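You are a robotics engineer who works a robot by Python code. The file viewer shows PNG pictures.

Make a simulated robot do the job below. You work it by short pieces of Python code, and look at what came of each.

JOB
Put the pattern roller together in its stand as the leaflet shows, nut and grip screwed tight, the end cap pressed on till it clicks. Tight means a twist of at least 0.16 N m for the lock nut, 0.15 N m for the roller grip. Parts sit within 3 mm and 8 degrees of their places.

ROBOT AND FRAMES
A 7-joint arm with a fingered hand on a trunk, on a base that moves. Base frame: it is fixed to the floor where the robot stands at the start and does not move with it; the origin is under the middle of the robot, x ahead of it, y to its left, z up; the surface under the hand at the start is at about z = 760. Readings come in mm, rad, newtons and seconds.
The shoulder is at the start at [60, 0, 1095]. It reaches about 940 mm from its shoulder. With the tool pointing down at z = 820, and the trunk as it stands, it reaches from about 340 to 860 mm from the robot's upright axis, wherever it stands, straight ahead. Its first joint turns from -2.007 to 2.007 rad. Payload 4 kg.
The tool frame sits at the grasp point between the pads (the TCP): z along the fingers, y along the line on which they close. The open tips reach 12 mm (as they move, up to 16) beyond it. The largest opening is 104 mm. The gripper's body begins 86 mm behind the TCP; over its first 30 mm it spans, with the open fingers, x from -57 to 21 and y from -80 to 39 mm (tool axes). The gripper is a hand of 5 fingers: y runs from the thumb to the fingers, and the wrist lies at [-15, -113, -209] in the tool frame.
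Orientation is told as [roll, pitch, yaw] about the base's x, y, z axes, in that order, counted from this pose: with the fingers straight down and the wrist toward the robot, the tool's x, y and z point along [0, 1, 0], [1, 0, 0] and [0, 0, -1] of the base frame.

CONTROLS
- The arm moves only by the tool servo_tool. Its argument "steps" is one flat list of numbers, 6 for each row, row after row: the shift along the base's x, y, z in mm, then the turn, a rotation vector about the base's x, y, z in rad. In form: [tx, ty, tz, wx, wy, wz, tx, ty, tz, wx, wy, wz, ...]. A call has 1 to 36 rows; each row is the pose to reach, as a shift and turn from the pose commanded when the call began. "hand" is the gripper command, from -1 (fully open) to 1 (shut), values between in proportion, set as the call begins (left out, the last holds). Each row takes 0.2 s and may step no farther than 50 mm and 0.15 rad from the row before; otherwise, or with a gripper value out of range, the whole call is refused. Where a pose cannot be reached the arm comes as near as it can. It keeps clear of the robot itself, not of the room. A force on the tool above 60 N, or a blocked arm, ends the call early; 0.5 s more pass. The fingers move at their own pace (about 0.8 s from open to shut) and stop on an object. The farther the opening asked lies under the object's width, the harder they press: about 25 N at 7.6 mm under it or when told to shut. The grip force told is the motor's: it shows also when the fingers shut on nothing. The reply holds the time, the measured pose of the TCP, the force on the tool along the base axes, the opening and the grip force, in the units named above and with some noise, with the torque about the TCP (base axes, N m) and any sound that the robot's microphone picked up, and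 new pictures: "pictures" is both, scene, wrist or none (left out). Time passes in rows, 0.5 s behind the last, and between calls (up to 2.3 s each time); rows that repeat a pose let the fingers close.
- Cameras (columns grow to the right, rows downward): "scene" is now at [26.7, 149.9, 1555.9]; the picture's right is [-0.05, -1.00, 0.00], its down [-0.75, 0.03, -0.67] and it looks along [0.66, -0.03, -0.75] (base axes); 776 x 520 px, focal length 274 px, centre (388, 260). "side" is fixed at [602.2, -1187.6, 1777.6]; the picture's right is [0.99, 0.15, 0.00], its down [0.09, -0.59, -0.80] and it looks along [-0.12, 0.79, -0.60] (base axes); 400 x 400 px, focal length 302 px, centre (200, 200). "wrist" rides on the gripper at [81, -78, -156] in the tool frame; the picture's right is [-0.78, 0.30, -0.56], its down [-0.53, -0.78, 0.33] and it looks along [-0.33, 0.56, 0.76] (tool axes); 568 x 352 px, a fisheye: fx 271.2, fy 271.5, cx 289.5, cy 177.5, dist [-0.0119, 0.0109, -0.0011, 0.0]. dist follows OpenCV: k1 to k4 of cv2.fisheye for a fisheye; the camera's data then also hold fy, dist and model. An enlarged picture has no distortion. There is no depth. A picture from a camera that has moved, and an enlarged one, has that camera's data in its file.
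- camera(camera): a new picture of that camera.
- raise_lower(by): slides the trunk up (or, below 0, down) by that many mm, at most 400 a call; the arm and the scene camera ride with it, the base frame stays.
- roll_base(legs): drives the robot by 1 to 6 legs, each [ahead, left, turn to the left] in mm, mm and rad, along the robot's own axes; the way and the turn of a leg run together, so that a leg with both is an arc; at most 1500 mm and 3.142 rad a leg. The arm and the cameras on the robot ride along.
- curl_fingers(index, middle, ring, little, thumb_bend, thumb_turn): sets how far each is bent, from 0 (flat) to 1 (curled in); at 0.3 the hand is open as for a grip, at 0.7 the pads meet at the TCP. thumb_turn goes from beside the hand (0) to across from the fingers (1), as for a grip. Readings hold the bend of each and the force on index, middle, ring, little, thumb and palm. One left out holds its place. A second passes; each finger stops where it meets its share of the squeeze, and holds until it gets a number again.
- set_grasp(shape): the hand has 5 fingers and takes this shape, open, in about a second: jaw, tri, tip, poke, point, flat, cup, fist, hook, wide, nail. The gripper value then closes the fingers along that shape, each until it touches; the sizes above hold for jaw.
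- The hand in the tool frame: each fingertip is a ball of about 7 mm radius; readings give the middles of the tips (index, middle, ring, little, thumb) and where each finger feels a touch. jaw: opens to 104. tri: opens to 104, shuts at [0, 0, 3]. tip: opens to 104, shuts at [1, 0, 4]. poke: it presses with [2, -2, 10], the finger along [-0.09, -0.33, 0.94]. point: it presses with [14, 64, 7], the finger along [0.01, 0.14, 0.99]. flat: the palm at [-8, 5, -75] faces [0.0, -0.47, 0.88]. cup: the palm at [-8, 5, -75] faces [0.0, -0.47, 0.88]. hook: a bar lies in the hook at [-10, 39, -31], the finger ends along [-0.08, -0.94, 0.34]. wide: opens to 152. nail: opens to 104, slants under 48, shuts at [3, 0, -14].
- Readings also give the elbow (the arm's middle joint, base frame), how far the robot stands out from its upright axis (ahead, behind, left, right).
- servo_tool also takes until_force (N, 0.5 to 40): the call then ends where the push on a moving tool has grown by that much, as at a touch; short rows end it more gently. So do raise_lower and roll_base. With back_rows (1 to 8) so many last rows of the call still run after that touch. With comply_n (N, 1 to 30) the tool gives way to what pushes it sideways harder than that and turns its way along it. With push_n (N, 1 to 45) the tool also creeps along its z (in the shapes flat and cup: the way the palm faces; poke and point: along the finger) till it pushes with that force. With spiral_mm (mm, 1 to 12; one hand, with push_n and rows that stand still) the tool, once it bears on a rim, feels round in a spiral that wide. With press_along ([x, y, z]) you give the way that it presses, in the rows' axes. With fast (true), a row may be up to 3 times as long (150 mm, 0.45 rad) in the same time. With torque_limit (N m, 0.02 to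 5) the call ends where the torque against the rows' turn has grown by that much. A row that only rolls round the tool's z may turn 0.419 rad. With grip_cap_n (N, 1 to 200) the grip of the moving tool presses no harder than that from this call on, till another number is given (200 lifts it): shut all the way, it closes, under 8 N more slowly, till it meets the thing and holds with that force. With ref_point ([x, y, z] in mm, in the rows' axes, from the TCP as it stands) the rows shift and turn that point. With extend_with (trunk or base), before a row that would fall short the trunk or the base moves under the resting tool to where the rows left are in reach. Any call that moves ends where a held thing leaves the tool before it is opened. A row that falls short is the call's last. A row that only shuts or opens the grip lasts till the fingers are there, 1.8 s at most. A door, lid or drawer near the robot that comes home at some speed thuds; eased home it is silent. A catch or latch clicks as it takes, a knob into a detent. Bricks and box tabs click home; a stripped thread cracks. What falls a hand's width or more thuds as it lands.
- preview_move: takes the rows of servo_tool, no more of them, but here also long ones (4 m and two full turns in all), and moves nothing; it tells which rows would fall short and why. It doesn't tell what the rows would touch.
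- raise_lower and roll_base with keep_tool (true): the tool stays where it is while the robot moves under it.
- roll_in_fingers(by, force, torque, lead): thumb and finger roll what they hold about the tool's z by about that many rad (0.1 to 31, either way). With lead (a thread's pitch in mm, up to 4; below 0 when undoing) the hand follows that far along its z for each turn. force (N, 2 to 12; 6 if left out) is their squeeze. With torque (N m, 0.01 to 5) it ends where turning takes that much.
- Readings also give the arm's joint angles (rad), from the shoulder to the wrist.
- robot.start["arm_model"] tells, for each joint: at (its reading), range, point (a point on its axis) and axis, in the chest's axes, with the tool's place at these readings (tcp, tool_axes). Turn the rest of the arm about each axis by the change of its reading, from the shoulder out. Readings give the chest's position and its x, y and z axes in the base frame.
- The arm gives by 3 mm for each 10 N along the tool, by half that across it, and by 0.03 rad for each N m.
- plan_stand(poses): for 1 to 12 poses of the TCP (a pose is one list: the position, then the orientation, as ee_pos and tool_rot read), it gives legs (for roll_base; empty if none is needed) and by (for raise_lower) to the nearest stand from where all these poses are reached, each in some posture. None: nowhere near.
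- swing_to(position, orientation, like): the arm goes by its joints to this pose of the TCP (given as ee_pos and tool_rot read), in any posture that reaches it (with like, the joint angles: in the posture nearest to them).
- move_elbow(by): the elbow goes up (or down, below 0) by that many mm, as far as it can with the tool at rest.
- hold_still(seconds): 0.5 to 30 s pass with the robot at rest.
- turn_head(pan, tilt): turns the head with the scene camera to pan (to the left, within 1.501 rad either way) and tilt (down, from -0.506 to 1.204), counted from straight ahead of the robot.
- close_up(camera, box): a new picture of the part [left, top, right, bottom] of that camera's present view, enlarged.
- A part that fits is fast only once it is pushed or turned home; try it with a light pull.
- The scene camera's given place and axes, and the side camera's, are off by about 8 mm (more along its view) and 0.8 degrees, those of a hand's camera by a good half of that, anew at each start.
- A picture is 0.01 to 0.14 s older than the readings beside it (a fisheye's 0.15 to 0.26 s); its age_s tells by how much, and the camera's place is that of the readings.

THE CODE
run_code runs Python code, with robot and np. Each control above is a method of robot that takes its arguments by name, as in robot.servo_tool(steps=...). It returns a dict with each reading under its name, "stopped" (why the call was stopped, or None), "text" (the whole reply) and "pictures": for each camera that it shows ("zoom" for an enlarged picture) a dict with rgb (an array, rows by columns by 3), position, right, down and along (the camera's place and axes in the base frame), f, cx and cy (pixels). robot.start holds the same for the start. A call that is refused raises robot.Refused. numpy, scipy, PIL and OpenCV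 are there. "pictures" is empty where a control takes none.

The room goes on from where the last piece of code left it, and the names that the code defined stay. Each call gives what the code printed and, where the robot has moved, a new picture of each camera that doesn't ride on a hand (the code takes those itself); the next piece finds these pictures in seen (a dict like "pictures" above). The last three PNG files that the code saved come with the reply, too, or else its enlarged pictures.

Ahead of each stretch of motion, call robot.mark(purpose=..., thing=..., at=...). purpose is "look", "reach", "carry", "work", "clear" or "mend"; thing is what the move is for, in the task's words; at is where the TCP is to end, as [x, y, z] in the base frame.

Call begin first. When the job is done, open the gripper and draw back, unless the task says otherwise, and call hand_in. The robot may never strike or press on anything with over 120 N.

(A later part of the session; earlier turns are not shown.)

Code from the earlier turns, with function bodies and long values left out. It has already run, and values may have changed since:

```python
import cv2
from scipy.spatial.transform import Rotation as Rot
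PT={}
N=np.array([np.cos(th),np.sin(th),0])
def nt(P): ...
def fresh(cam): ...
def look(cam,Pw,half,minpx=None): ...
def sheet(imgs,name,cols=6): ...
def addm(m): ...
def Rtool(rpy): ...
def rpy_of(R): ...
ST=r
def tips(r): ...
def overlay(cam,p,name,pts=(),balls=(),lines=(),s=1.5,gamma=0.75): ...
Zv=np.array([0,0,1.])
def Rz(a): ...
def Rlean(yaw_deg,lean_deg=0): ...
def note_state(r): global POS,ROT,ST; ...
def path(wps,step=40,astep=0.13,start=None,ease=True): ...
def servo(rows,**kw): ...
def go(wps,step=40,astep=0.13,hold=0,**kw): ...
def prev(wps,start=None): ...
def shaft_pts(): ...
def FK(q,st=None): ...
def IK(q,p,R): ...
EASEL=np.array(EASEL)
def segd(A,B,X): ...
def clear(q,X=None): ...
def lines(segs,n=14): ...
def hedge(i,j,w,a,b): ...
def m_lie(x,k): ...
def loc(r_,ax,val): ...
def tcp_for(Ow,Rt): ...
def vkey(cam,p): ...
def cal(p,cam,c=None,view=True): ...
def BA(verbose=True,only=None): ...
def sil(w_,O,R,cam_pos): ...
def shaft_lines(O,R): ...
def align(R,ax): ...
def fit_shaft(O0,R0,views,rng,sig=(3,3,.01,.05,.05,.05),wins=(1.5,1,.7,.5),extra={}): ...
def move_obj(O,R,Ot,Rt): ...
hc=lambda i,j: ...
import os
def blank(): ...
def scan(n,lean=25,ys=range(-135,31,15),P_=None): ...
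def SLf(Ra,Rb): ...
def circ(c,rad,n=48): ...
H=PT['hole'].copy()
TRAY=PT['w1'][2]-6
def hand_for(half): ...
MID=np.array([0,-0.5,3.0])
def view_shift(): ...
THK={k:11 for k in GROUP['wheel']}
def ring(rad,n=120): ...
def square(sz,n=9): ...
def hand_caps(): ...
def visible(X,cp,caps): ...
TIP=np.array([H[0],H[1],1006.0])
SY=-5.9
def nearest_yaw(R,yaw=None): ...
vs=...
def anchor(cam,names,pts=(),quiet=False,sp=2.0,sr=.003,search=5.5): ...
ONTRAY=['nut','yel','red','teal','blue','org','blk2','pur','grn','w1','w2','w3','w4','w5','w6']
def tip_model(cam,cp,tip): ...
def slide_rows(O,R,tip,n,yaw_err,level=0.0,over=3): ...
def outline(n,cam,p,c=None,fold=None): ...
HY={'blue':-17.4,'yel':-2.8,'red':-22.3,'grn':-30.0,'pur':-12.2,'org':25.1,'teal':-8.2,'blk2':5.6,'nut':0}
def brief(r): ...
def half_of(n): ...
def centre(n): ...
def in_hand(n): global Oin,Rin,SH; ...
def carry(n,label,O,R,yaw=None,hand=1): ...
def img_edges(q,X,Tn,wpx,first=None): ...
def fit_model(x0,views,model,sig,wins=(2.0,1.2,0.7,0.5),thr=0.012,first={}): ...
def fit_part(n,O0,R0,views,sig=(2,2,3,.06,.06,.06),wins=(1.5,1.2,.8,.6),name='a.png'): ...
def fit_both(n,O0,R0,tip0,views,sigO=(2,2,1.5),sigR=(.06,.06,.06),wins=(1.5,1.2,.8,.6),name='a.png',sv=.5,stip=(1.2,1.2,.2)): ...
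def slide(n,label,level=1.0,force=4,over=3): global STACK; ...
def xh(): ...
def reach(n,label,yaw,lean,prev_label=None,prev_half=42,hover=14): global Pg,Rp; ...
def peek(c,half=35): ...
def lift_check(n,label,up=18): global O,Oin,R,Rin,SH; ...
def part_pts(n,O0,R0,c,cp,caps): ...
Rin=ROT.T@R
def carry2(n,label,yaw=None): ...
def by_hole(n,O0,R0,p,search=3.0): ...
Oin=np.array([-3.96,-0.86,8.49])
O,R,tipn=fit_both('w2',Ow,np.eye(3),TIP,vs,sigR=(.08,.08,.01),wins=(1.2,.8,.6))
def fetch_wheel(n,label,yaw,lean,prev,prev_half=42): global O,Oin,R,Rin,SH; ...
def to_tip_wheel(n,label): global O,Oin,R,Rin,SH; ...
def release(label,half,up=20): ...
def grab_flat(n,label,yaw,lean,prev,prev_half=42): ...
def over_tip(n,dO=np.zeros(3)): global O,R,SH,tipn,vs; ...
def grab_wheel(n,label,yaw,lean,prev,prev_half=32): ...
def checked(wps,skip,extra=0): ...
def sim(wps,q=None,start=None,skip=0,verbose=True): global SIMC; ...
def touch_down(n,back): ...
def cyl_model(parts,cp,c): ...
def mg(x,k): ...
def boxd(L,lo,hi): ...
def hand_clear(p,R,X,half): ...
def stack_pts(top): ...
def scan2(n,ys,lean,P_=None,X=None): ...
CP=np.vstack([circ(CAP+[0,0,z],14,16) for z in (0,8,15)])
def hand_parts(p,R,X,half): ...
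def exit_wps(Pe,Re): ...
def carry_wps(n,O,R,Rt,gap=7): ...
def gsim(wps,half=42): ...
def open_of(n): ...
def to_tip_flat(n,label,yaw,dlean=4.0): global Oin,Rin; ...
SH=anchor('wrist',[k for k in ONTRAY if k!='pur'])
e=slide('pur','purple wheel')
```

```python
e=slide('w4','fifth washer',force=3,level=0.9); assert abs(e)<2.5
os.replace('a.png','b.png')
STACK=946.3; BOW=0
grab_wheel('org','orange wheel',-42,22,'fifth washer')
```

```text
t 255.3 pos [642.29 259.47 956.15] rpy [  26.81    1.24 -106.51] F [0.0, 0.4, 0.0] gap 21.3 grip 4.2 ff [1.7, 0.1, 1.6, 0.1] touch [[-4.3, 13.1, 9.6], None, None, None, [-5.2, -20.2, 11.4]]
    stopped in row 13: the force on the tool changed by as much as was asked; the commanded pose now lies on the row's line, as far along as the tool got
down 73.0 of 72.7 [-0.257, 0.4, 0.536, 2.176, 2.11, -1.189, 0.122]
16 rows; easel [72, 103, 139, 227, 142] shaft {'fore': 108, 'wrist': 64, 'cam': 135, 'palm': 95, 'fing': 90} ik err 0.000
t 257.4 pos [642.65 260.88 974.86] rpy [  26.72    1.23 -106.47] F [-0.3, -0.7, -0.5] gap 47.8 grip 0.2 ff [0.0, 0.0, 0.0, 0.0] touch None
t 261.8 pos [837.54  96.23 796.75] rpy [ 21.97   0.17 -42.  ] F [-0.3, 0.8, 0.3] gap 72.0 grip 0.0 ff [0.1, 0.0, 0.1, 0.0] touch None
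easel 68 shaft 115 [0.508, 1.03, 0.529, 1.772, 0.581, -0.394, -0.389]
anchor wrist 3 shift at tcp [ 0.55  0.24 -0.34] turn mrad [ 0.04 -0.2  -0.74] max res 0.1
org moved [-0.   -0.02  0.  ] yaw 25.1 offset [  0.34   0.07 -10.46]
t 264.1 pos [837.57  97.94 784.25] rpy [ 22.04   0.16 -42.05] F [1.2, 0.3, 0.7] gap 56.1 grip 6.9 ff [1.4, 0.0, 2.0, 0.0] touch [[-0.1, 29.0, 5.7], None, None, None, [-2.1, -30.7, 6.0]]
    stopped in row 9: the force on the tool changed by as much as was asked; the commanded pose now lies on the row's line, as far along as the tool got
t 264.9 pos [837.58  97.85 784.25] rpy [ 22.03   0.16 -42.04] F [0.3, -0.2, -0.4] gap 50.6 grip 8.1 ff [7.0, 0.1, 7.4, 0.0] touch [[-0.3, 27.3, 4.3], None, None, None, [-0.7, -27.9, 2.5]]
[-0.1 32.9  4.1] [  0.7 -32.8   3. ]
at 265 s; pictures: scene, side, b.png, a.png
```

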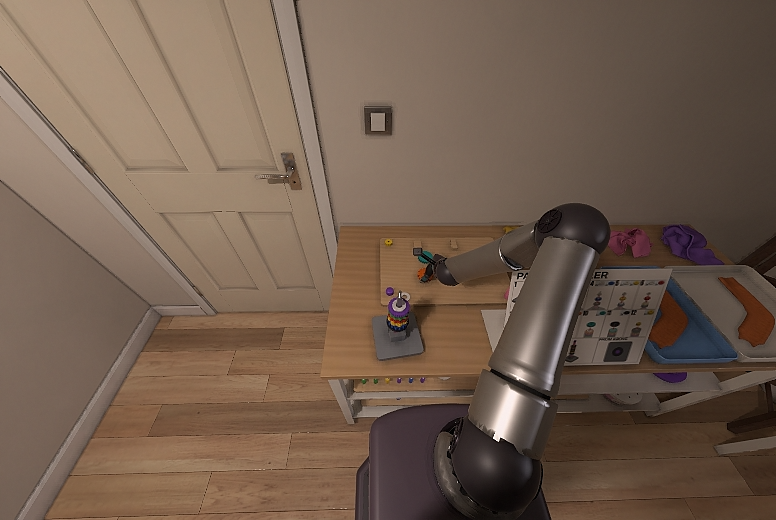

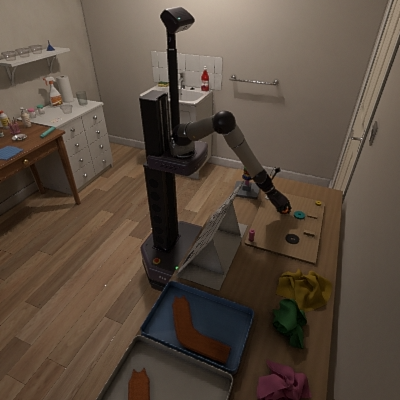

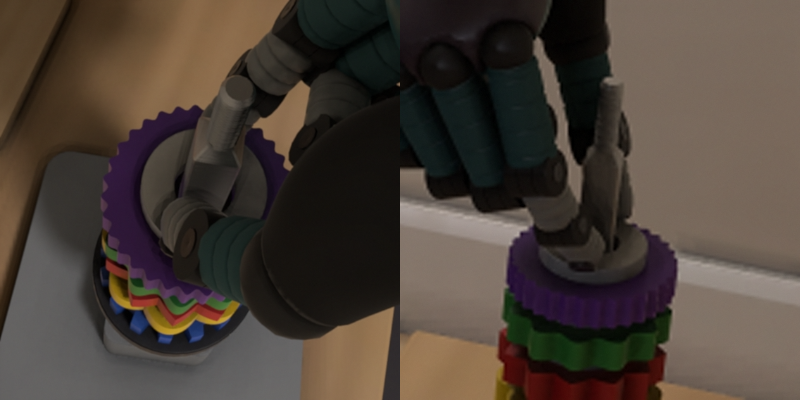

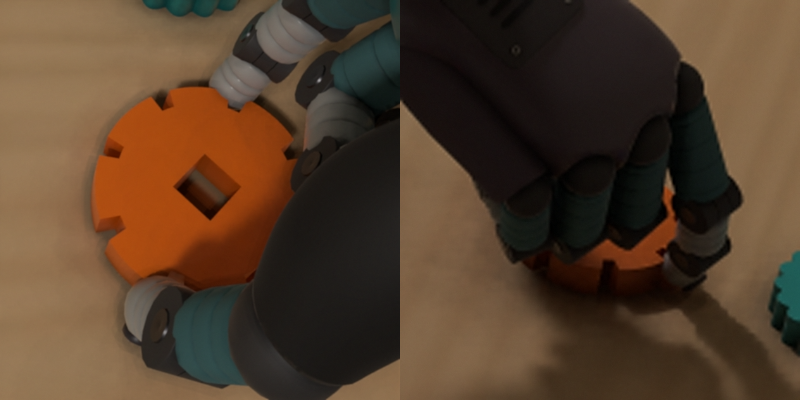

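```python
_clear=clear
def clear(q,X=None):
    d=_clear(q,X); pts=FK(q)[2]; d['upper']=segd(pts[1],pts[3],EASEL if X is None else X)-65; return d
def to_tip_wheel(n,label,turn=0):
    global O,R,SH,Oin,Rin
    if n in ONTRAY: ONTRAY.remove(n)
    SH=anchor('wrist',ONTRAY); f=np.array(ST['fingertips'])
    c=POS+SH+ROT@f[[0,4]].mean(0); c[2]=PT[n][2]
    O,R=fit_part(n,c,Rz(np.radians(HY[n])),[('wrist',look('wrist',c,42),'w')],sig=(2,2,.7,.02,.02,.06),name=None)
    Oin=ROT.T@(O-SH-POS); Rin=ROT.T@R; print('in tool',Oin)
    wps=carry_wps(n,O-SH+np.array([1.3,1.3,0]),align(R,Zv),Rz(np.radians(turn))@align(nearest_yaw(R),Zv),gap=6); rows=np.vstack([[0,0,3,0,0,0],checked(wps,-5,1)])
    robot.mark(purpose='carry',thing=label,at=wps[-1][0].round().tolist())
    r=servo(rows); print(r['joint angles'],r['fingertips'][0],r['fingertips'][4])
    Oin=Oin+np.array(r['fingertips'])[[0,4]].mean(0)-f[[0,4]].mean(0)
    over_tip(n)
to_tip_wheel('org','orange wheel',90)
```

```text
anchor wrist 2 shift at tcp [ 1.17  0.   -0.48] turn mrad [-0.38  0.15  0.49] max res 0.1
  hole: shift [-0.32 -2.42  0.  ] turn 0.1 size 12.69 rms 0.01
org at [839.39  96.85 782.78] tilt deg [-0.27  0.47] yaw 25.4 inliers 147 of 150
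in tool [-0.66  1.16  0.79]
13 rows; easel [73, 102, 128, 223, 177, 224] shaft {'fore': 109, 'wrist': 105, 'palm': 121, 'cam': 121, 'fing': 57, 'upper': 270} ik err 0.000
t 268.2 pos [ 645.51  262.71 1024.23] rpy [21.79  0.23 16.73] F [0.4, -0.6, -0.4] gap 50.0 grip 8.4 ff [7.3, 0.0, 7.1, 0.1] touch [[0.2, 28.1, 3.8], None, None, None, [-0.2, -26.7, 2.8]]
[1.281, 0.288, 1.295, 2.194, 0.667, 0.569, -0.972] [-0.1, 32.9, 4.1] [0.7, -32.8, 3.0]
anchor wrist 0 shift at tcp [0. 0. 0.] turn mrad [0. 0. 0.] max res None
  hole: shift [ 0.1  -0.04  0.  ] turn 0.6 size 12.76 rms 0.03
org part-tip [ 2.57 -1.77 17.12] tilt deg [-0.26 -0.17] yaw 84.9 sd [0.08 0.11 0.08] inliers 348 of 368 tip [ 645.63  264.49 1006.03] view [ 1.46  0.   -0.21] tip pts [6, 32]
in-hand change [-0.45  1.42 -0.1 ]
at 268 s; pictures: scene, side, a.png
```

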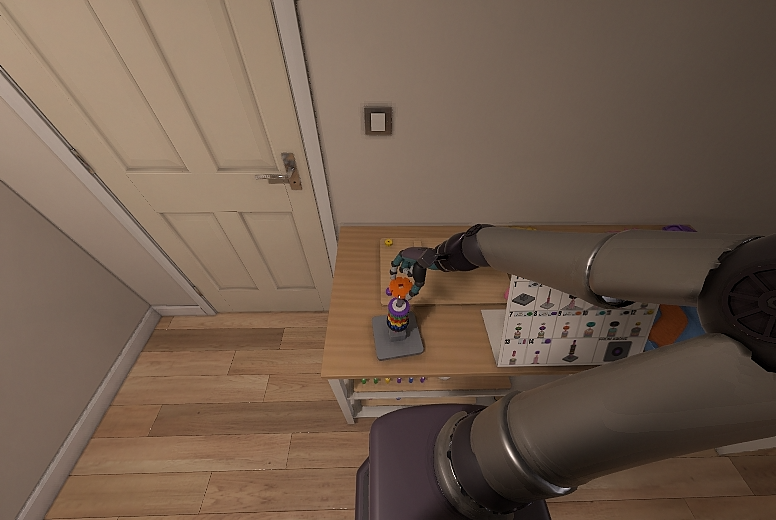

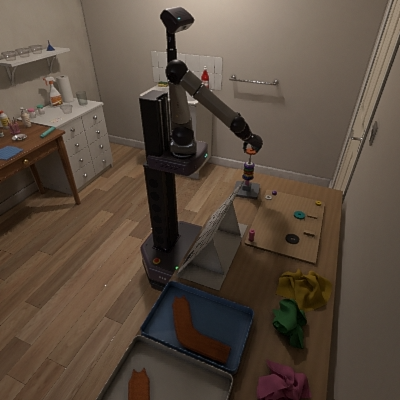

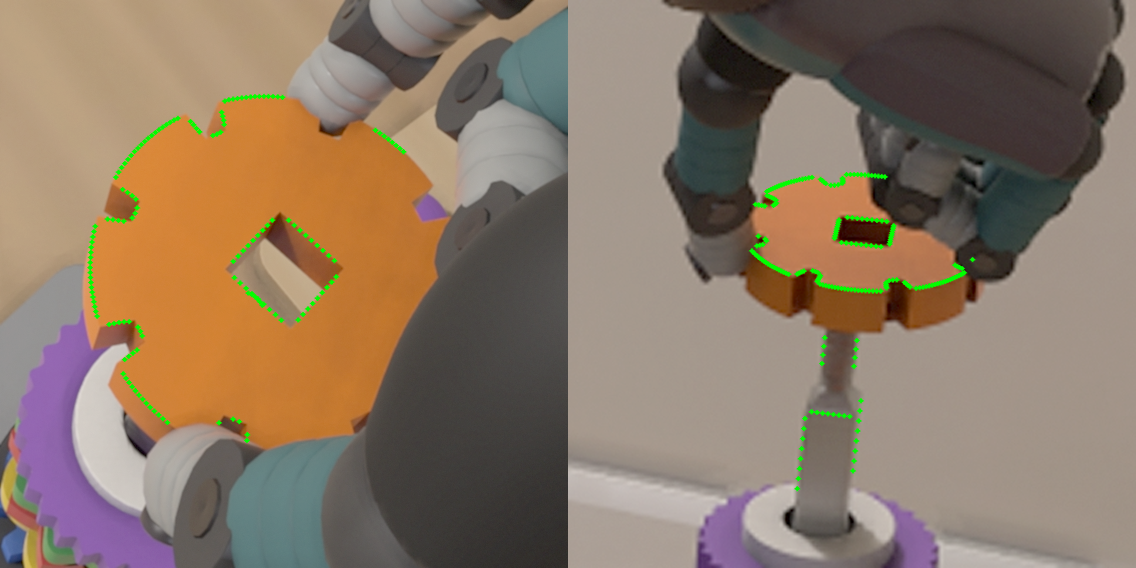

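```python
fresh('scene'); anchor('scene',['nut','teal','w1'],sp=.5,sr=.0007)
vs3=vs+[('scene',look('scene',O-[0,0,15],40),'s')]
O,R,tipn=fit_both('org',O-[1.46,0,0],R,TIP,vs3,sv=2.0)
```

```text
anchor scene 1 shift at tcp [ 0.04  0.12 -0.  ] turn mrad [ 0.07 -0.02  0.08] max res 0.0
  hole: shift [ 0.1  -0.01  0.  ] turn 0.0 size 12.78 rms 0.02
org part-tip [ 2.54 -2.4  17.42] tilt deg [-0.5  -0.06] yaw 84.8 sd [0.06 0.07 0.06] inliers 539 of 591 tip [ 645.7   264.84 1005.92] view [ 1.46 -0.29  0.08] tip pts [6, 32, 12]
at 268 s; pictures: none, as the robot has not moved
```

```python
e=slide('org','orange wheel'); assert abs(e)<2.5
STACK=957.3; SHAFT=np.vstack([np.array([[H[0],H[1],z] for z in np.arange(810,1006,8)])]); SHAFT0=SHAFT.copy()
SHAFT=np.vstack([SHAFT0]+[circ([H[0],H[1],z],30,12) for z in np.arange(855,958,12)])
for y,l in [(0,26),(10,26),(20,26),(30,26)]:
    Rp=Rlean(y,l); Pg=np.r_[PT['w1'][:2],TRAY+9.6]-Rp@MID; wps=exit_wps(Pg,Rp); q=sim(wps,skip=4); print(y,l,q,FK(q)[2][3],'cap',hand_clear(Pg,Rp,CP,30))
```

```text
t 272.4 pos [643.19 265.42 957.79] rpy [22.18  0.76 16.24] F [-0.8, -0.1, 1.7] gap 49.8 grip 8.1 ff [7.3, 0.0, 7.2, 0.0] touch [[1.0, 28.0, 3.6], None, None, None, [0.6, -27.0, 3.0]]
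    stopped in row 13: the force on the tool changed by as much as was asked; the commanded pose now lies on the row's line, as far along as the tool got
down 66.4 of 66.0 [1.07, 0.524, 1.114, 2.26, 0.576, 0.311, -1.019]
13 rows; easel [32, 77, 145, 207, 194, 183] shaft {'fore': 89, 'wrist': 66, 'cam': 19, 'upper': 285, 'palm': 83, 'fing': 43} ik err 0.000
0 26 [ 0.81  1.23  0.81  1.85  0.3  -0.04 -0.94] [ 451.66  -42.51 1215.42] cap 20.82914711910176
13 rows; easel [18, 68, 146, 192, 191, 180] shaft {'fore': 110, 'wrist': 66, 'cam': 30, 'upper': 282, 'palm': 95, 'fing': 49} ik err 0.000
10 26 [ 0.77  1.22  0.78  1.76  0.27  0.16 -1.01] [ 460.49  -36.21 1217.73] cap 15.663670474554266
13 rows; easel [9, 69, 150, 179, 191, 173] shaft {'fore': 129, 'wrist': 66, 'cam': 43, 'upper': 278, 'palm': 107, 'fing': 57} ik err 0.000
20 26 [ 0.73  1.23  0.75  1.67  0.21  0.35 -1.06] [ 471.73  -29.85 1215.51] cap 10.867218734384064
13 rows; easel [7, 80, 156, 168, 193, 161] shaft {'fore': 145, 'wrist': 66, 'cam': 57, 'upper': 273, 'palm': 114, 'fing': 61} ik err 0.000
30 26 [ 0.69  1.25  0.74  1.57  0.14  0.53 -1.11] [ 484.29  -23.71 1208.92] cap 5.742739413840358
at 272 s; pictures: scene, side, a.png
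```

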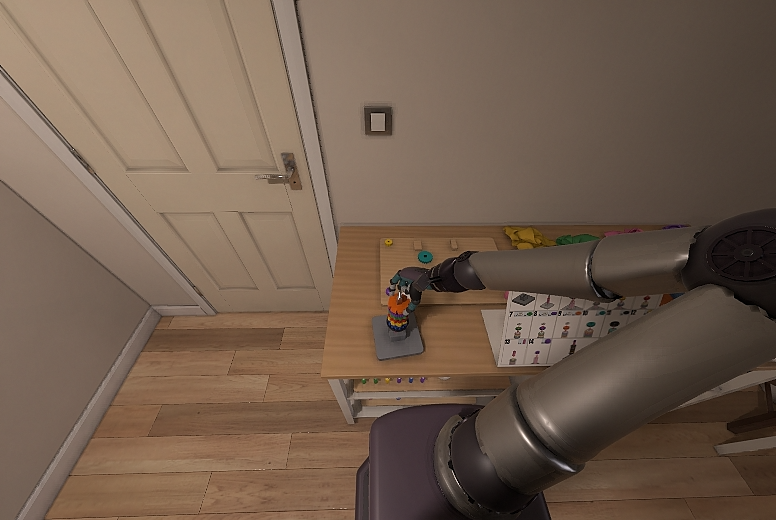

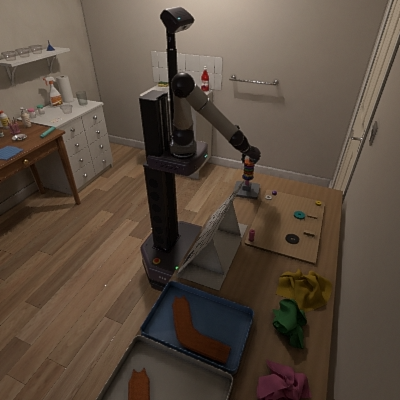

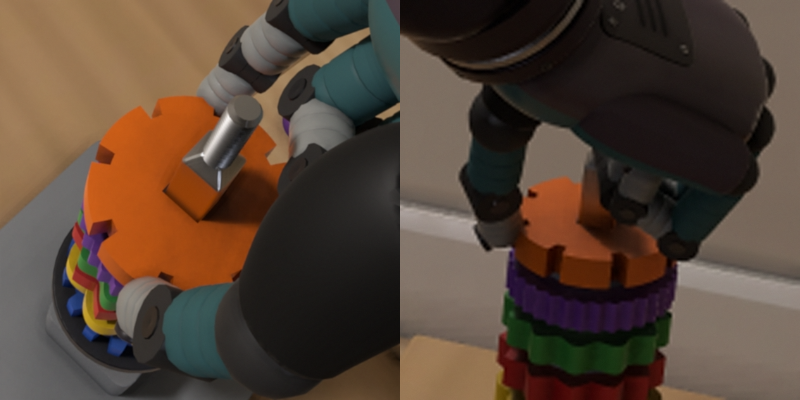

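```python
release('orange wheel',42)
robot.mark(purpose='reach',thing='sixth washer',at=POS.round().tolist())
print(ST['elbow']); r=robot.move_elbow(by=90); note_state(r); brief(r); print(r['elbow'],r['joint angles'])
for y,l in [(10,26),(16,26)]:
    Rp=Rlean(y,l); Pg=np.r_[PT['w1'][:2],TRAY+9.6]-Rp@MID; wps=exit_wps(Pg,Rp); q=sim(wps,skip=4); print(y,l,q,FK(q)[2][3],'cap',hand_clear(Pg,Rp,CP,30))
blank()
```

```text
t 274.2 pos [642.72 266.91 976.9 ] rpy [22.05  0.79 16.26] F [-0.1, 0.8, -0.3] gap 71.5 grip 0.0 ff [0.1, 0.0, 0.0, 0.0] touch None
[319.9, 94.4, 1411.3]
t 275.9 pos [642.98 266.76 977.14] rpy [22.08  0.75 16.2 ] F [0.1, 0.1, -0.4] gap 71.5 grip 0.0 ff [0.1, 0.1, 0.0, 0.0] touch None
    out of reach, approached as far as the arm can: row 1
[343.3, 181.4, 1435.1] [0.574, 0.241, 0.51, 2.25, 1.084, 0.59, -1.393]
12 rows; easel [31, 68, 146, 192, 191, 198] shaft {'fore': 110, 'wrist': 81, 'cam': 30, 'upper': 276, 'palm': 95, 'fing': 49} ik err 0.000
10 26 [ 0.64  1.12  0.59  1.76  1.01  0.26 -1.64] [ 487.22    0.09 1250.21] cap 15.663670474554266
12 rows; easel [30, 68, 148, 184, 191, 197] shaft {'fore': 121, 'wrist': 81, 'cam': 38, 'upper': 270, 'palm': 102, 'fing': 53} ik err 0.000
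16 26 [ 0.58  1.1   0.52  1.71  0.9   0.38 -1.57] [ 500.12   14.5  1254.86] cap 12.758621710523553
at 276 s; pictures: scene, side, z.png
```

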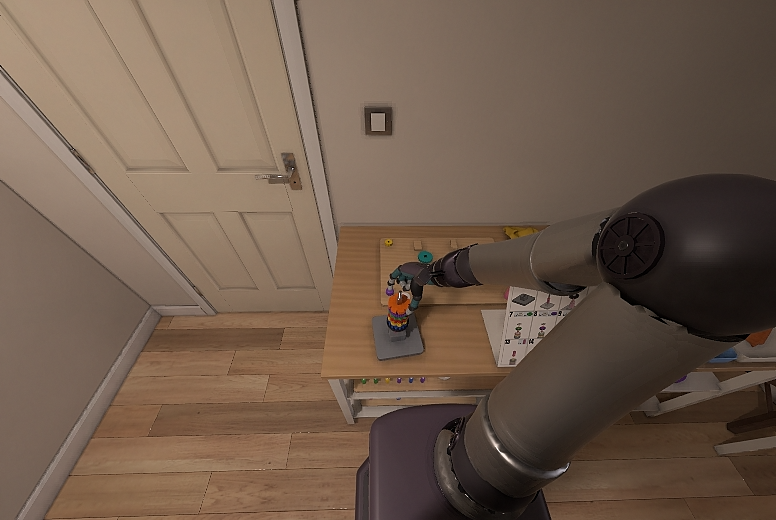

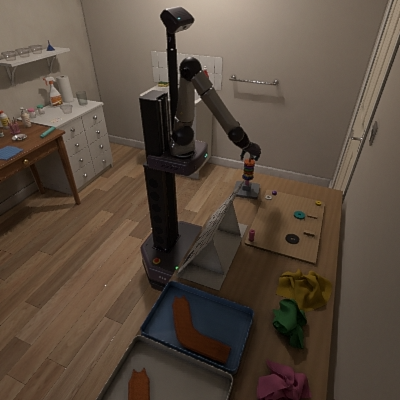

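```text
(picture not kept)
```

```python
def reach(n,label,yaw,lean,prev_label=None,prev_half=42,hover=14):
    global Pg,Rp
    Rp=Rlean(yaw,lean); Pg=np.r_[PT[n][:2],TRAY+9.6]-Rp@MID
    wps=exit_wps(Pg+[0,0,hover],Rp); checked(wps,6)
    if prev_label: release(prev_label,prev_half)
    robot.mark(purpose='reach',thing=label,at=Pg.round().tolist())
    r=servo(path(exit_wps(Pg+[0,0,hover],Rp)),hand=hand_for(open_of(n)))
    print('easel',round(min(clear(r['joint angles']).values())),'shaft',round(min(clear(r['joint angles'],SHAFT).values())),r['joint angles'])
grab_flat('w1','sixth washer',13,26,None)
```

```text
12 rows; easel [35, 68, 148, 188, 191, 212] shaft {'fore': 117, 'wrist': 80, 'cam': 37, 'upper': 276, 'palm': 99, 'fing': 54} ik err 0.000
t 278.8 pos [769.13 194.39 796.23] rpy [26.01 -0.07 13.01] F [0.4, 0.1, -0.5] gap 44.4 grip 0.0 ff [0.0, 0.1, 0.0, 0.1] touch None
easel 34 shaft 38 [0.595, 1.058, 0.534, 1.749, 0.967, 0.354, -1.58]
anchor wrist 2 shift at tcp [1.56 0.87 1.26] turn mrad [ 0.38 -1.11 -0.47] max res 0.0
w1 moved [-0.   -0.03  0.  ] yaw 0.0 offset [ -0.97   1.32 -17.06]
t 281.2 pos [768.57 198.9  785.23] rpy [26.01 -0.15 12.98] F [0.3, -0.1, 0.7] gap 45.1 grip 0.0 ff [0.0, 0.0, 0.0, 0.0] touch None
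    a touch in row 7; it went on from row 9
t 283.1 pos [768.09 198.54 787.87] rpy [25.96 -0.17 12.88] F [-0.6, 0.1, 3.8] gap 22.5 grip 8.1 ff [5.5, 0.0, 6.6, 0.0] touch [[-2.5, 16.9, 10.8], None, None, None, [-3.4, -15.6, 9.9]]
[ 0.7 14.8  3.7] [  0.7 -15.5   1.5]
at 283 s; pictures: scene, side, a.png
```

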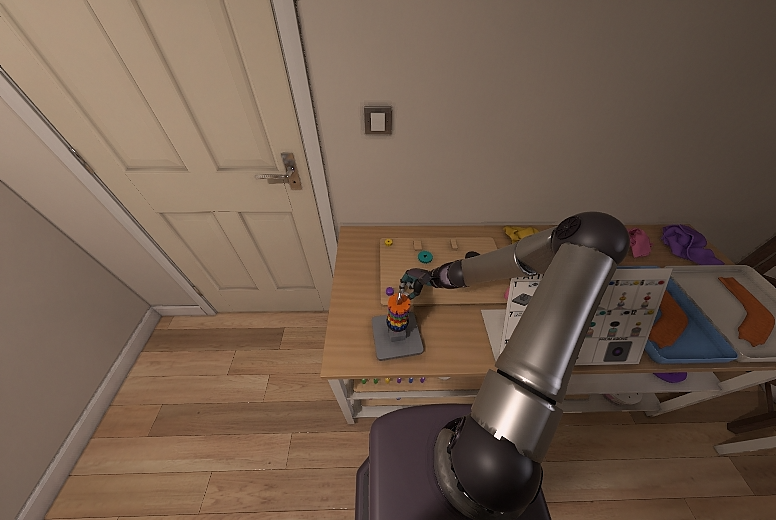

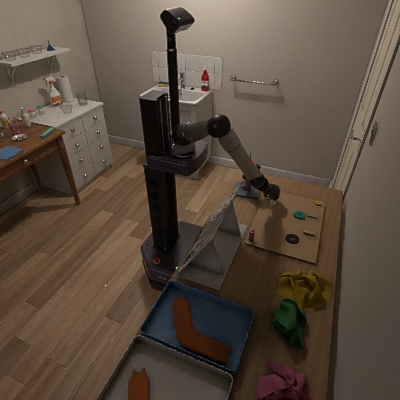

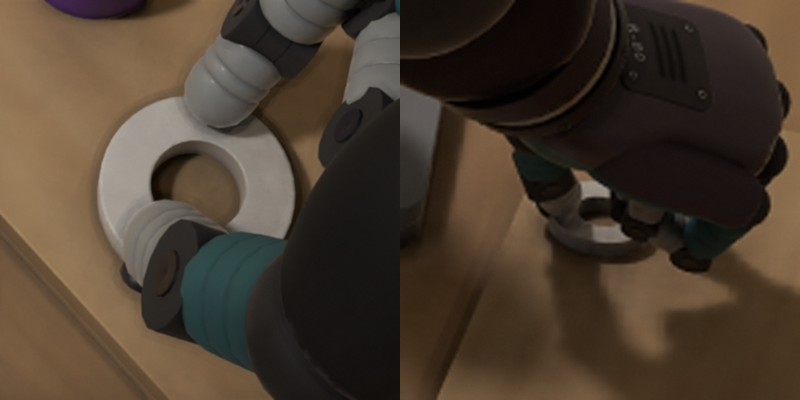

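```python
def over_tip(n,dO=np.zeros(3)):
    global SH,O,R,tipn,vs
    fresh('side'); SH=anchor('wrist',ONTRAY); Ow=POS+SH+ROT@Oin+dO; wsh=n[0]=='w'
    vs=[('wrist',look('wrist',Ow,40 if not wsh and n!='nut' else 25),'w'),('side',look('side',Ow-[0,0,14],45),'d')]
    if USE_SCENE: fresh('scene'); anchor('scene',ONTRAY,sp=.5,sr=.0007); vs.append(('scene',look('scene',Ow-[0,0,14],36),'s'))
    O,R,tipn=fit_both(n,Ow,ROT@Rin,TIP,vs,sigR=(.08,.08,.01 if wsh else .06),sv=SV_)
    print('in-hand change',ROT.T@(O-SH-POS)-Oin)
USE_SCENE=True; SV_=1.5
def carry_wps(n,O,R,Rt,gap=7):
    pt,Rtt=move_obj(O,R,TIP+[0,0,gap+THK[n]],Rt); S_=SLf(ROT,Rtt)
    d=POS-pt; d[2]=0; L=np.linalg.norm(d); u=d/L
    wps=[(POS+[0,0,12],ROT)] if POS[2]<795 else []
    if L>200: wps+=[(np.r_[(POS-u*0.08*L+0.5*BOW*N)[:2],POS[2]+75],S_(0.05)),(np.r_[(pt+u*max(0.45*L,85)+BOW*N)[:2],pt[2]-25],S_(0.6))]
    else: wps+=[(np.r_[POS[:2],POS[2]+90],S_(0.05)),(np.r_[(pt+u*0.78*L)[:2],pt[2]-20],S_(0.5))]
    return wps+[(pt+u*35+[0,0,14],S_(0.97)),(pt,Rtt)]
to_tip_flat('w1','sixth washer',-6)
```

```text
11 rows; easel [40, 67, 145, 189, 190, 222] shaft {'fore': 117, 'wrist': 89, 'palm': 97, 'cam': 39, 'fing': 48, 'upper': 278} ik err 0.000
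t 286.6 pos [ 643.45  264.34 1026.66] rpy [30.04  0.22 -5.62] F [0.0, -0.3, -0.2] gap 20.9 grip 3.7 ff [0.6, 0.1, 0.6, 0.0] touch [[-4.9, 16.5, 9.3], None, None, None, [-5.6, -17.6, 10.5]]
[0.654, 0.002, 0.538, 2.347, 1.283, 0.597, -1.124] [0.0, 15.6, 3.5] [-0.3, -15.8, 2.2]
anchor wrist 1 shift at tcp [ 0.06 -0.64  0.14] turn mrad [-0.51 -0.17 -0.53] max res 0.0
anchor scene 1 shift at tcp [0.05 0.1  0.01] turn mrad [ 0.06 -0.03  0.07] max res 0.0
  coarse shift [ 0.2 -1. ]
w1 part-tip [-0.87 -1.12 10.68] tilt deg [1.15 0.93] yaw -18.5 sd [0.3  0.31 0.57] inliers 205 of 253 tip [ 645.39  265.04 1005.83] view [-0.17 -0.23  0.76] tip pts [21, 37, 16]
in-hand change [-1.16  0.66  0.12]
at 287 s; pictures: scene, side
```

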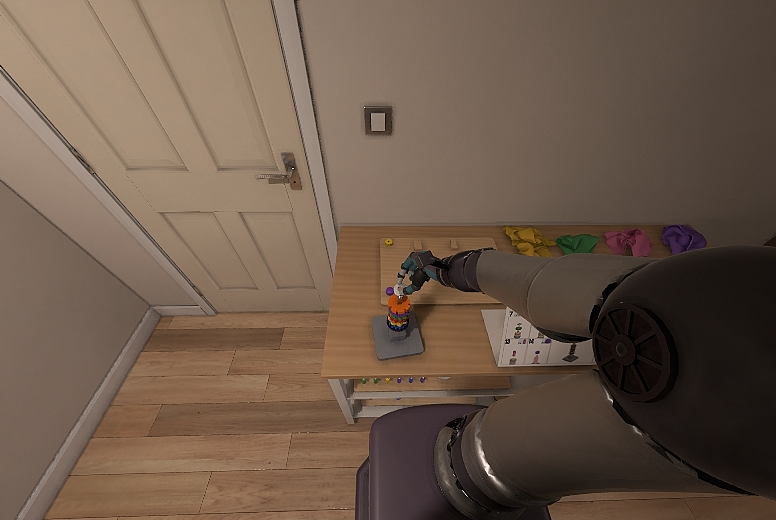

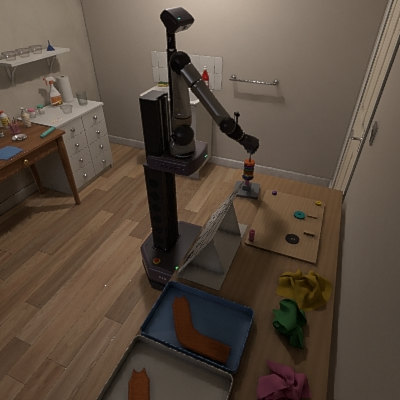

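```python
_sheet=sheet
def sheet(imgs,name,cols=6):
    k=min(1.0,1600/(max(i.shape[1] for i in imgs)*min(cols,len(imgs))))
    _sheet([cv2.resize(i,None,fx=k,fy=k,interpolation=cv2.INTER_AREA) if k<1 else i for i in imgs],name,cols)
e=slide('w1','sixth washer',force=3); assert abs(e)<2.5
os.replace('a.png','b.png')
STACK=963.3
grab_wheel('teal','teal wheel',-53.4,20,'sixth washer')
```

```text
t 290.4 pos [643.58 263.23 972.11] rpy [31.02 -0.88 -5.95] F [0.0, -0.5, 2.1] gap 21.8 grip 4.9 ff [2.6, 0.1, 3.5, 0.0] touch [[-2.4, 15.5, 10.4], None, None, None, [-3.5, -16.9, 10.4]]
    stopped in row 12: the force on the tool changed by as much as was asked; the commanded pose now lies on the row's line, as far along as the tool got
down 54.5 of 53.2 [0.634, 0.213, 0.536, 2.409, 1.663, 0.492, -1.611]
15 rows; easel [144, 156, 163, 273, 177, 264] shaft {'fore': 111, 'wrist': 80, 'cam': 154, 'upper': 196, 'palm': 141, 'fing': 98} ik err 0.000
t 293.0 pos [645.3  262.39 990.84] rpy [31.18 -0.87 -6.04] F [-0.4, -0.2, -0.9] gap 49.3 grip 0.1 ff [0.0, 0.1, 0.0, 0.0] touch None
t 296.4 pos [919.48  64.15 797.33] rpy [ 19.98  -0.19 -53.16] F [-0.4, 0.4, 0.3] gap 70.4 grip 0.0 ff [0.1, 0.1, 0.0, 0.0] touch None
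easel 143 shaft 113 [-0.094, 1.063, -0.19, 1.442, 0.754, -0.07, 0.098]
anchor wrist 2 shift at tcp [1.52 1.49 2.32] turn mrad [ 0.78 -1.28 -0.07] max res 0.1
teal moved [ 0.   -0.01  0.  ] yaw -8.5 offset [ -0.14  -0.93 -14.4 ]
t 298.4 pos [921.05  64.22 784.11] rpy [ 19.95  -0.02 -53.21] F [-0.6, 1.0, 0.5] gap 70.5 grip 0.0 ff [0.0, 0.0, 0.5, 0.1] touch [None, None, None, None, [-5.7, -47.6, 11.3]]
    a touch in row 6; it went on from row 9
t 300.3 pos [921.08  64.15 784.45] rpy [ 19.97  -0.04 -53.23] F [0.7, 1.0, 0.8] gap 49.8 grip 8.3 ff [7.9, 0.1, 9.2, 0.1] touch [[-1.1, 26.9, 3.4], None, None, None, [-1.5, -29.7, 4.0]]
[ 0.4 30.8  4. ] [ -0.4 -34.6   3. ]
at 300 s; pictures: scene, side, b.png, a.png
```

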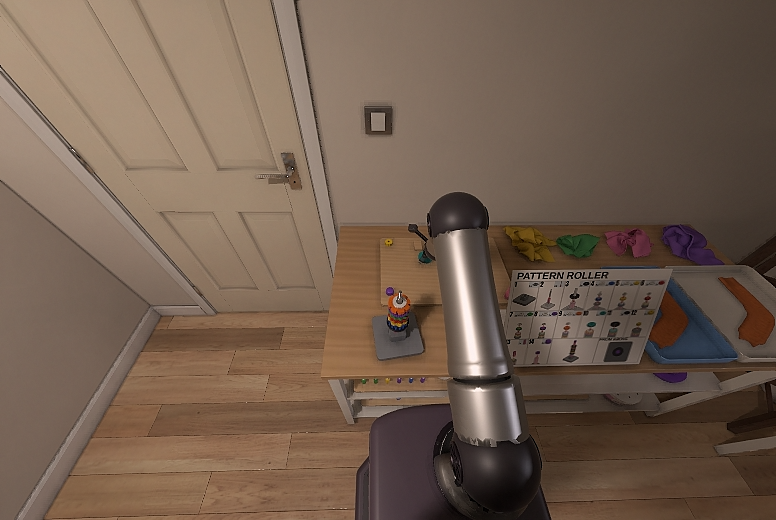

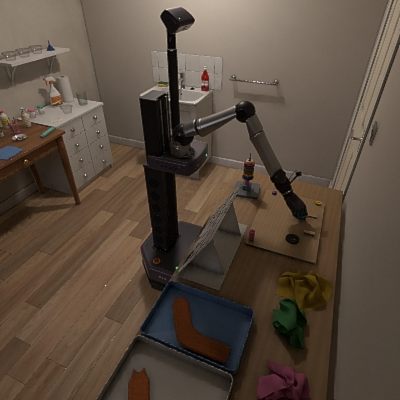

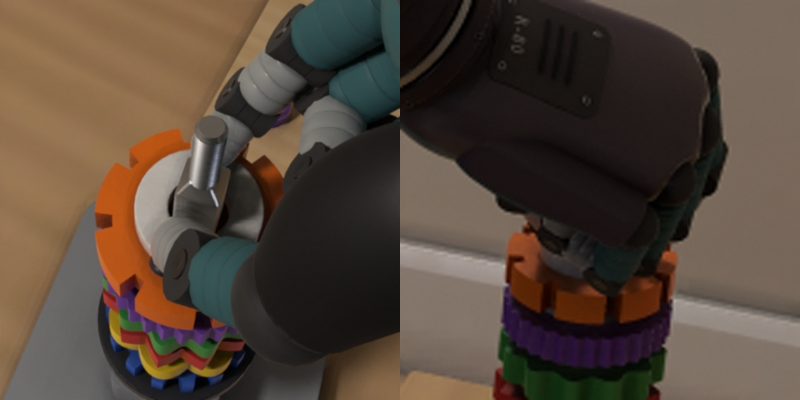

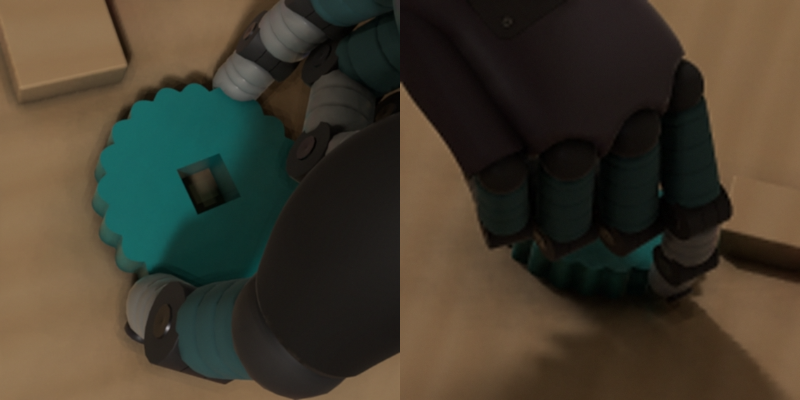

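```python
USE_SCENE=False; SV_=1.0
to_tip_wheel('teal','teal wheel')
```

```text
anchor wrist 1 shift at tcp [-0.06  1.06  0.1 ] turn mrad [ 0.41 -0.    0.32] max res 0.0
  hole: shift [ 0.2 -2.6  0. ] turn -0.6 size 12.69 rms 0.01
teal at [920.76  65.77 784.2 ] tilt deg [-0.45  0.05] yaw -8.6 inliers 152 of 153
in tool [ 0.   -0.61  0.37]
14 rows; easel [144, 158, 168, 277, 165, 266] shaft {'fore': 114, 'wrist': 94, 'palm': 102, 'cam': 165, 'fing': 62, 'upper': 200} ik err 0.052
t 304.7 pos [ 642.69  263.81 1022.98] rpy [ 19.77  -0.36 -50.61] F [-1.0, -0.2, -0.1] gap 49.5 grip 8.0 ff [7.7, 0.0, 7.8, 0.1] touch [[0.1, 26.5, 3.4], None, None, None, [-0.4, -29.3, 3.5]]
[-0.012, -0.126, 0.443, 2.395, 2.152, -0.464, -1.094] [0.4, 30.8, 4.0] [0.8, -33.7, 3.4]
anchor wrist 1 shift at tcp [1.74 0.19 1.27] turn mrad [-0.24 -2.32  0.7 ] max res 0.1
  hole: shift [-0.46  0.05 -0.  ] turn -0.7 size 12.66 rms 0.02
teal part-tip [-0.76 -0.83 18.42] tilt deg [-0.37  0.38] yaw -6.6 sd [0.21 0.24 0.08] inliers 198 of 230 tip [ 645.51  266.79 1006.16] view [ 0.44  0.96 -0.08] tip pts [11, 34]
in-hand change [ 0.92 -1.16 -0.39]
at 305 s; pictures: scene, side, a.png
```

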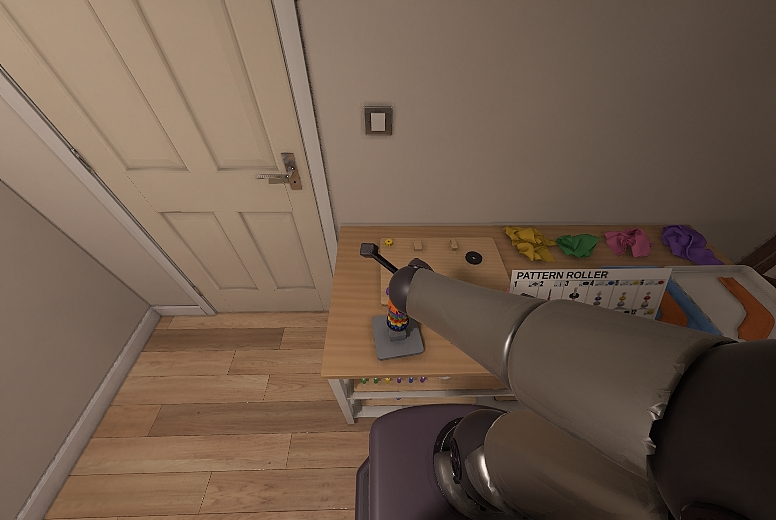

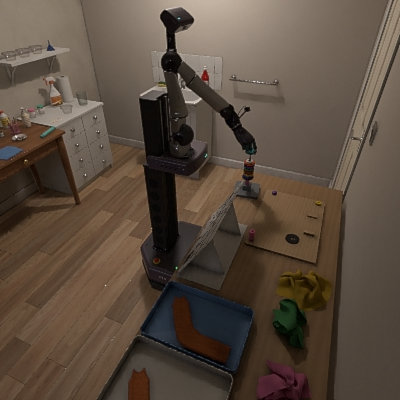

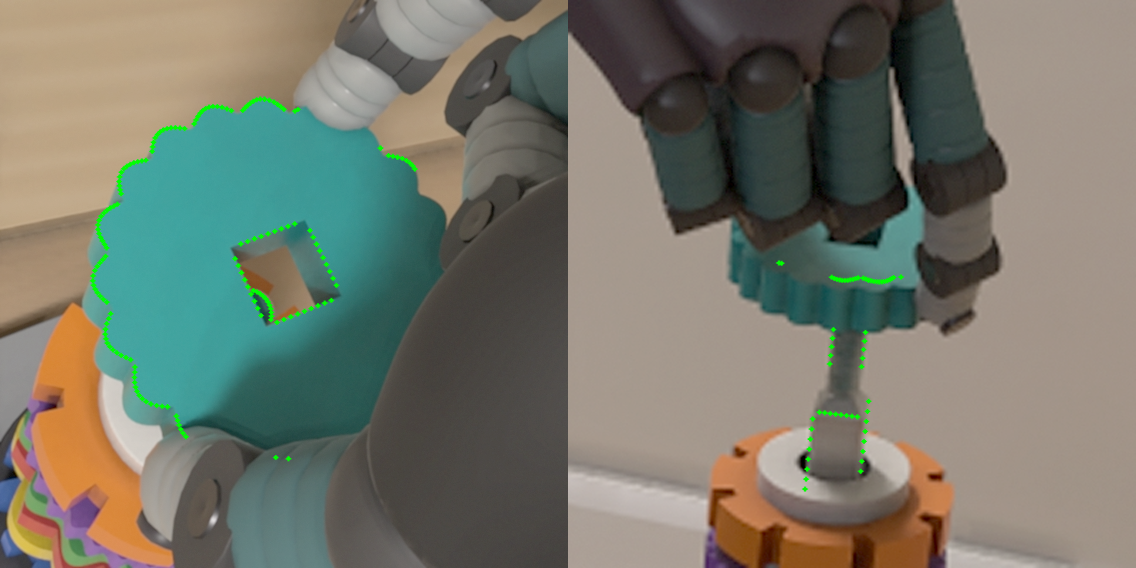

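```python
dd=np.r_[H[:2]-tipn[:2],0]; O=O+dd; tipn=tipn+dd; SH=SH+dd
e=slide('teal','teal wheel'); assert abs(e)<2.5
os.replace('a.png','b.png')
STACK=974.3; BOW=20
SHAFT=np.vstack([SHAFT0]+[circ([H[0],H[1],z],31,12) for z in np.arange(855,982,12)])
grab_flat('blk2','second black disc',-90,26,'teal wheel')
```

```text
t 308.2 pos [643.98 262.62 974.84] rpy [ 19.88   0.29 -50.09] F [0.5, -0.4, 3.1] gap 49.9 grip 8.0 ff [8.3, 0.1, 8.2, 0.1] touch [[0.2, 26.9, 3.6], None, None, None, [-0.9, -29.0, 3.0]]
    stopped in row 12: the force on the tool changed by as much as was asked; the commanded pose now lies on the row's line, as far along as the tool got
down 48.1 of 50.3 [-0.002, 0.051, 0.475, 2.449, 1.67, -0.45, -0.599]
18 rows; easel [53, 99, 97, 214, 94, 199] shaft {'fore': 160, 'wrist': 79, 'cam': 154, 'upper': 219, 'palm': 142, 'fing': 101} ik err 0.000
t 310.0 pos [644.6  265.43 993.1 ] rpy [ 19.82   0.35 -50.1 ] F [0.2, -0.1, -0.4] gap 70.0 grip 0.0 ff [0.0, 0.0, 0.1, 0.0] touch None
t 314.0 pos [ 869.8  -119.12  797.71] rpy [ 25.84   0.27 -89.76] F [0.0, -0.9, 0.9] gap 73.3 grip 0.0 ff [0.0, 0.0, 0.1, 0.1] touch None
easel 54 shaft 173 [0.197, 1.114, -0.07, 1.333, 1.651, -0.337, -0.499]
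anchor wrist 1 shift at tcp [ 0.95  1.12 -0.46] turn mrad [ 0.53 -0.39  0.14] max res 0.0
blk2 moved [-0.24 -0.24  0.  ] yaw 5.6 offset [ -1.92   1.89 -15.4 ]
t 316.7 pos [ 868.23 -115.66  783.93] rpy [ 25.76   0.19 -89.65] F [1.8, -0.1, 0.0] gap 73.3 grip 0.0 ff [0.1, 0.0, 0.1, 0.0] touch None
    a touch in row 8; it went on from row 9
t 318.4 pos [ 869.36 -116.81  788.15] rpy [ 25.96   0.01 -89.77] F [-0.5, 0.0, 5.4] gap 48.7 grip 6.9 ff [4.5, 0.0, 3.6, 0.0] touch [[-3.4, 29.9, 9.9], None, None, None, [-3.1, -31.1, 9.9]]
[ 0.9 29.1  4.1] [  1.1 -31.1   1.7]
at 318 s; pictures: scene, side, b.png, a.png
```

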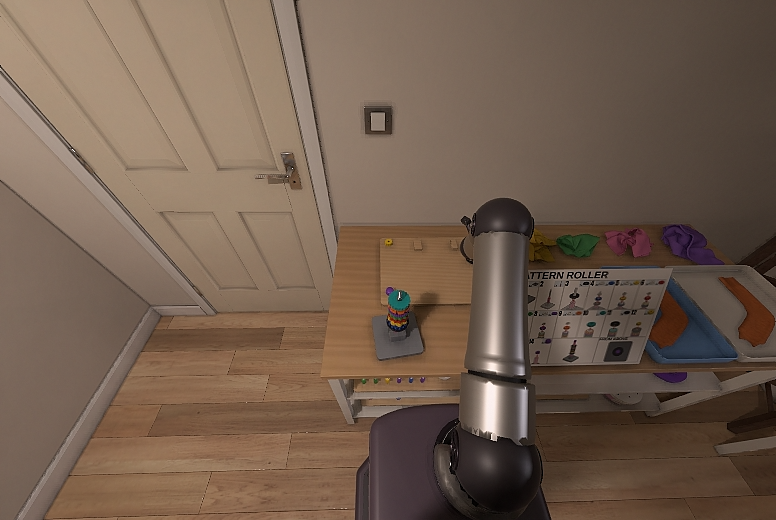

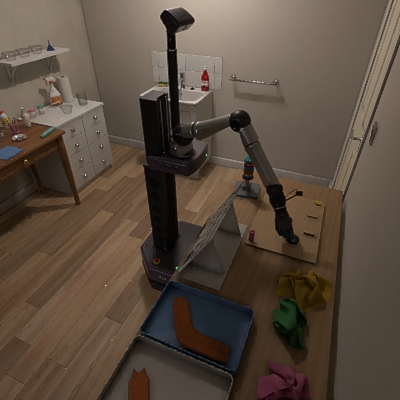

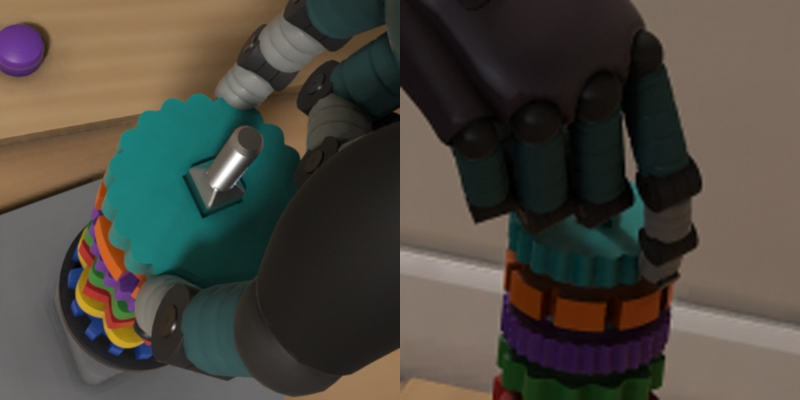

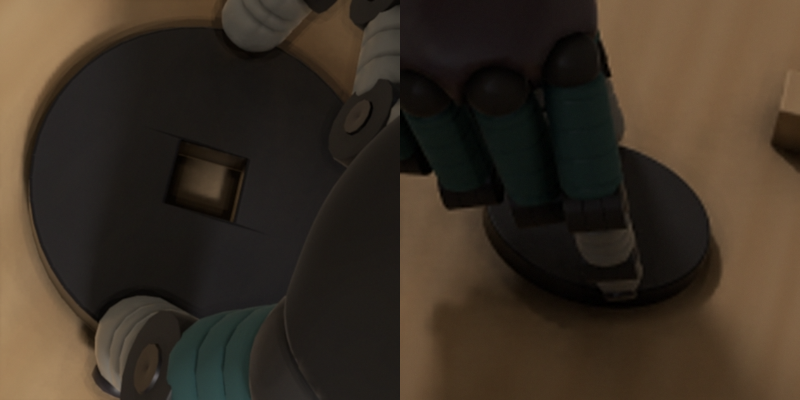

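```python
fresh('scene');fresh('side'); anchor('scene',['nut'],sp=.5,sr=.0007)
def stack_fit(n,z,yaw=SY):
    O0=np.r_[H[:2],z]; R0=Rz(np.radians(yaw)); views=[('scene',look('scene',O0,38),'s'),('side',look('side',O0,42),'d')]
    sg={k:[a[:-36] for a in part_pts(n,O0,R0,c,cal(p,c)['position'],[])] for c,p,k in views}
    def model(x,k):
        R=Rot.from_rotvec(x[3:6]).as_matrix()@R0; return sg[k][0]@R.T+O0+x[:3],sg[k][1]@R.T
    x,sd,info=fit_model(np.zeros(6),views,model,(2,2,2,.03,.03,.05),wins=(2,1.5,1,.8),thr=0.008,first={k:v[2] for k,v in sg.items()})
    print(n,'on stack',O0+x[:3],np.degrees(x[3:]),info); sheet([overlay(c,p,None,pts=model(x,k)[0],s=420/p['rgb'].shape[0]) for c,p,k in views],'b.png')
stack_fit('teal',974.3)
robot.mark(purpose='carry',thing='second black disc',at=(POS+[0,0,12]).round().tolist())
r=servo([[0,0,z,0,0,0] for z in (2,4,7,15)]); print(r['fingertips'][0],r['fingertips'][4]); peek(POS-[0,0,10],45)
```

```text
anchor scene 1 shift at tcp [ 0.06  0.09 -0.  ] turn mrad [ 0.04 -0.03  0.05] max res 0.0
teal on stack [644.92 265.56 972.64] [ 0.18 -0.85  0.56] inliers 363 of 516
t 319.7 pos [ 867.34 -114.75  798.65] rpy [ 25.73   0.1  -89.78] F [0.4, 0.0, 0.8] gap 43.5 grip 7.8 ff [6.0, 0.0, 6.1, 0.0] touch [[-5.4, 29.7, 10.6], None, None, None, [-3.3, -33.0, 11.4]]
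[-0.7, 29.4, 3.8] [1.4, -31.2, 3.0]
at 320 s; pictures: scene, side, b.png, a.png
```

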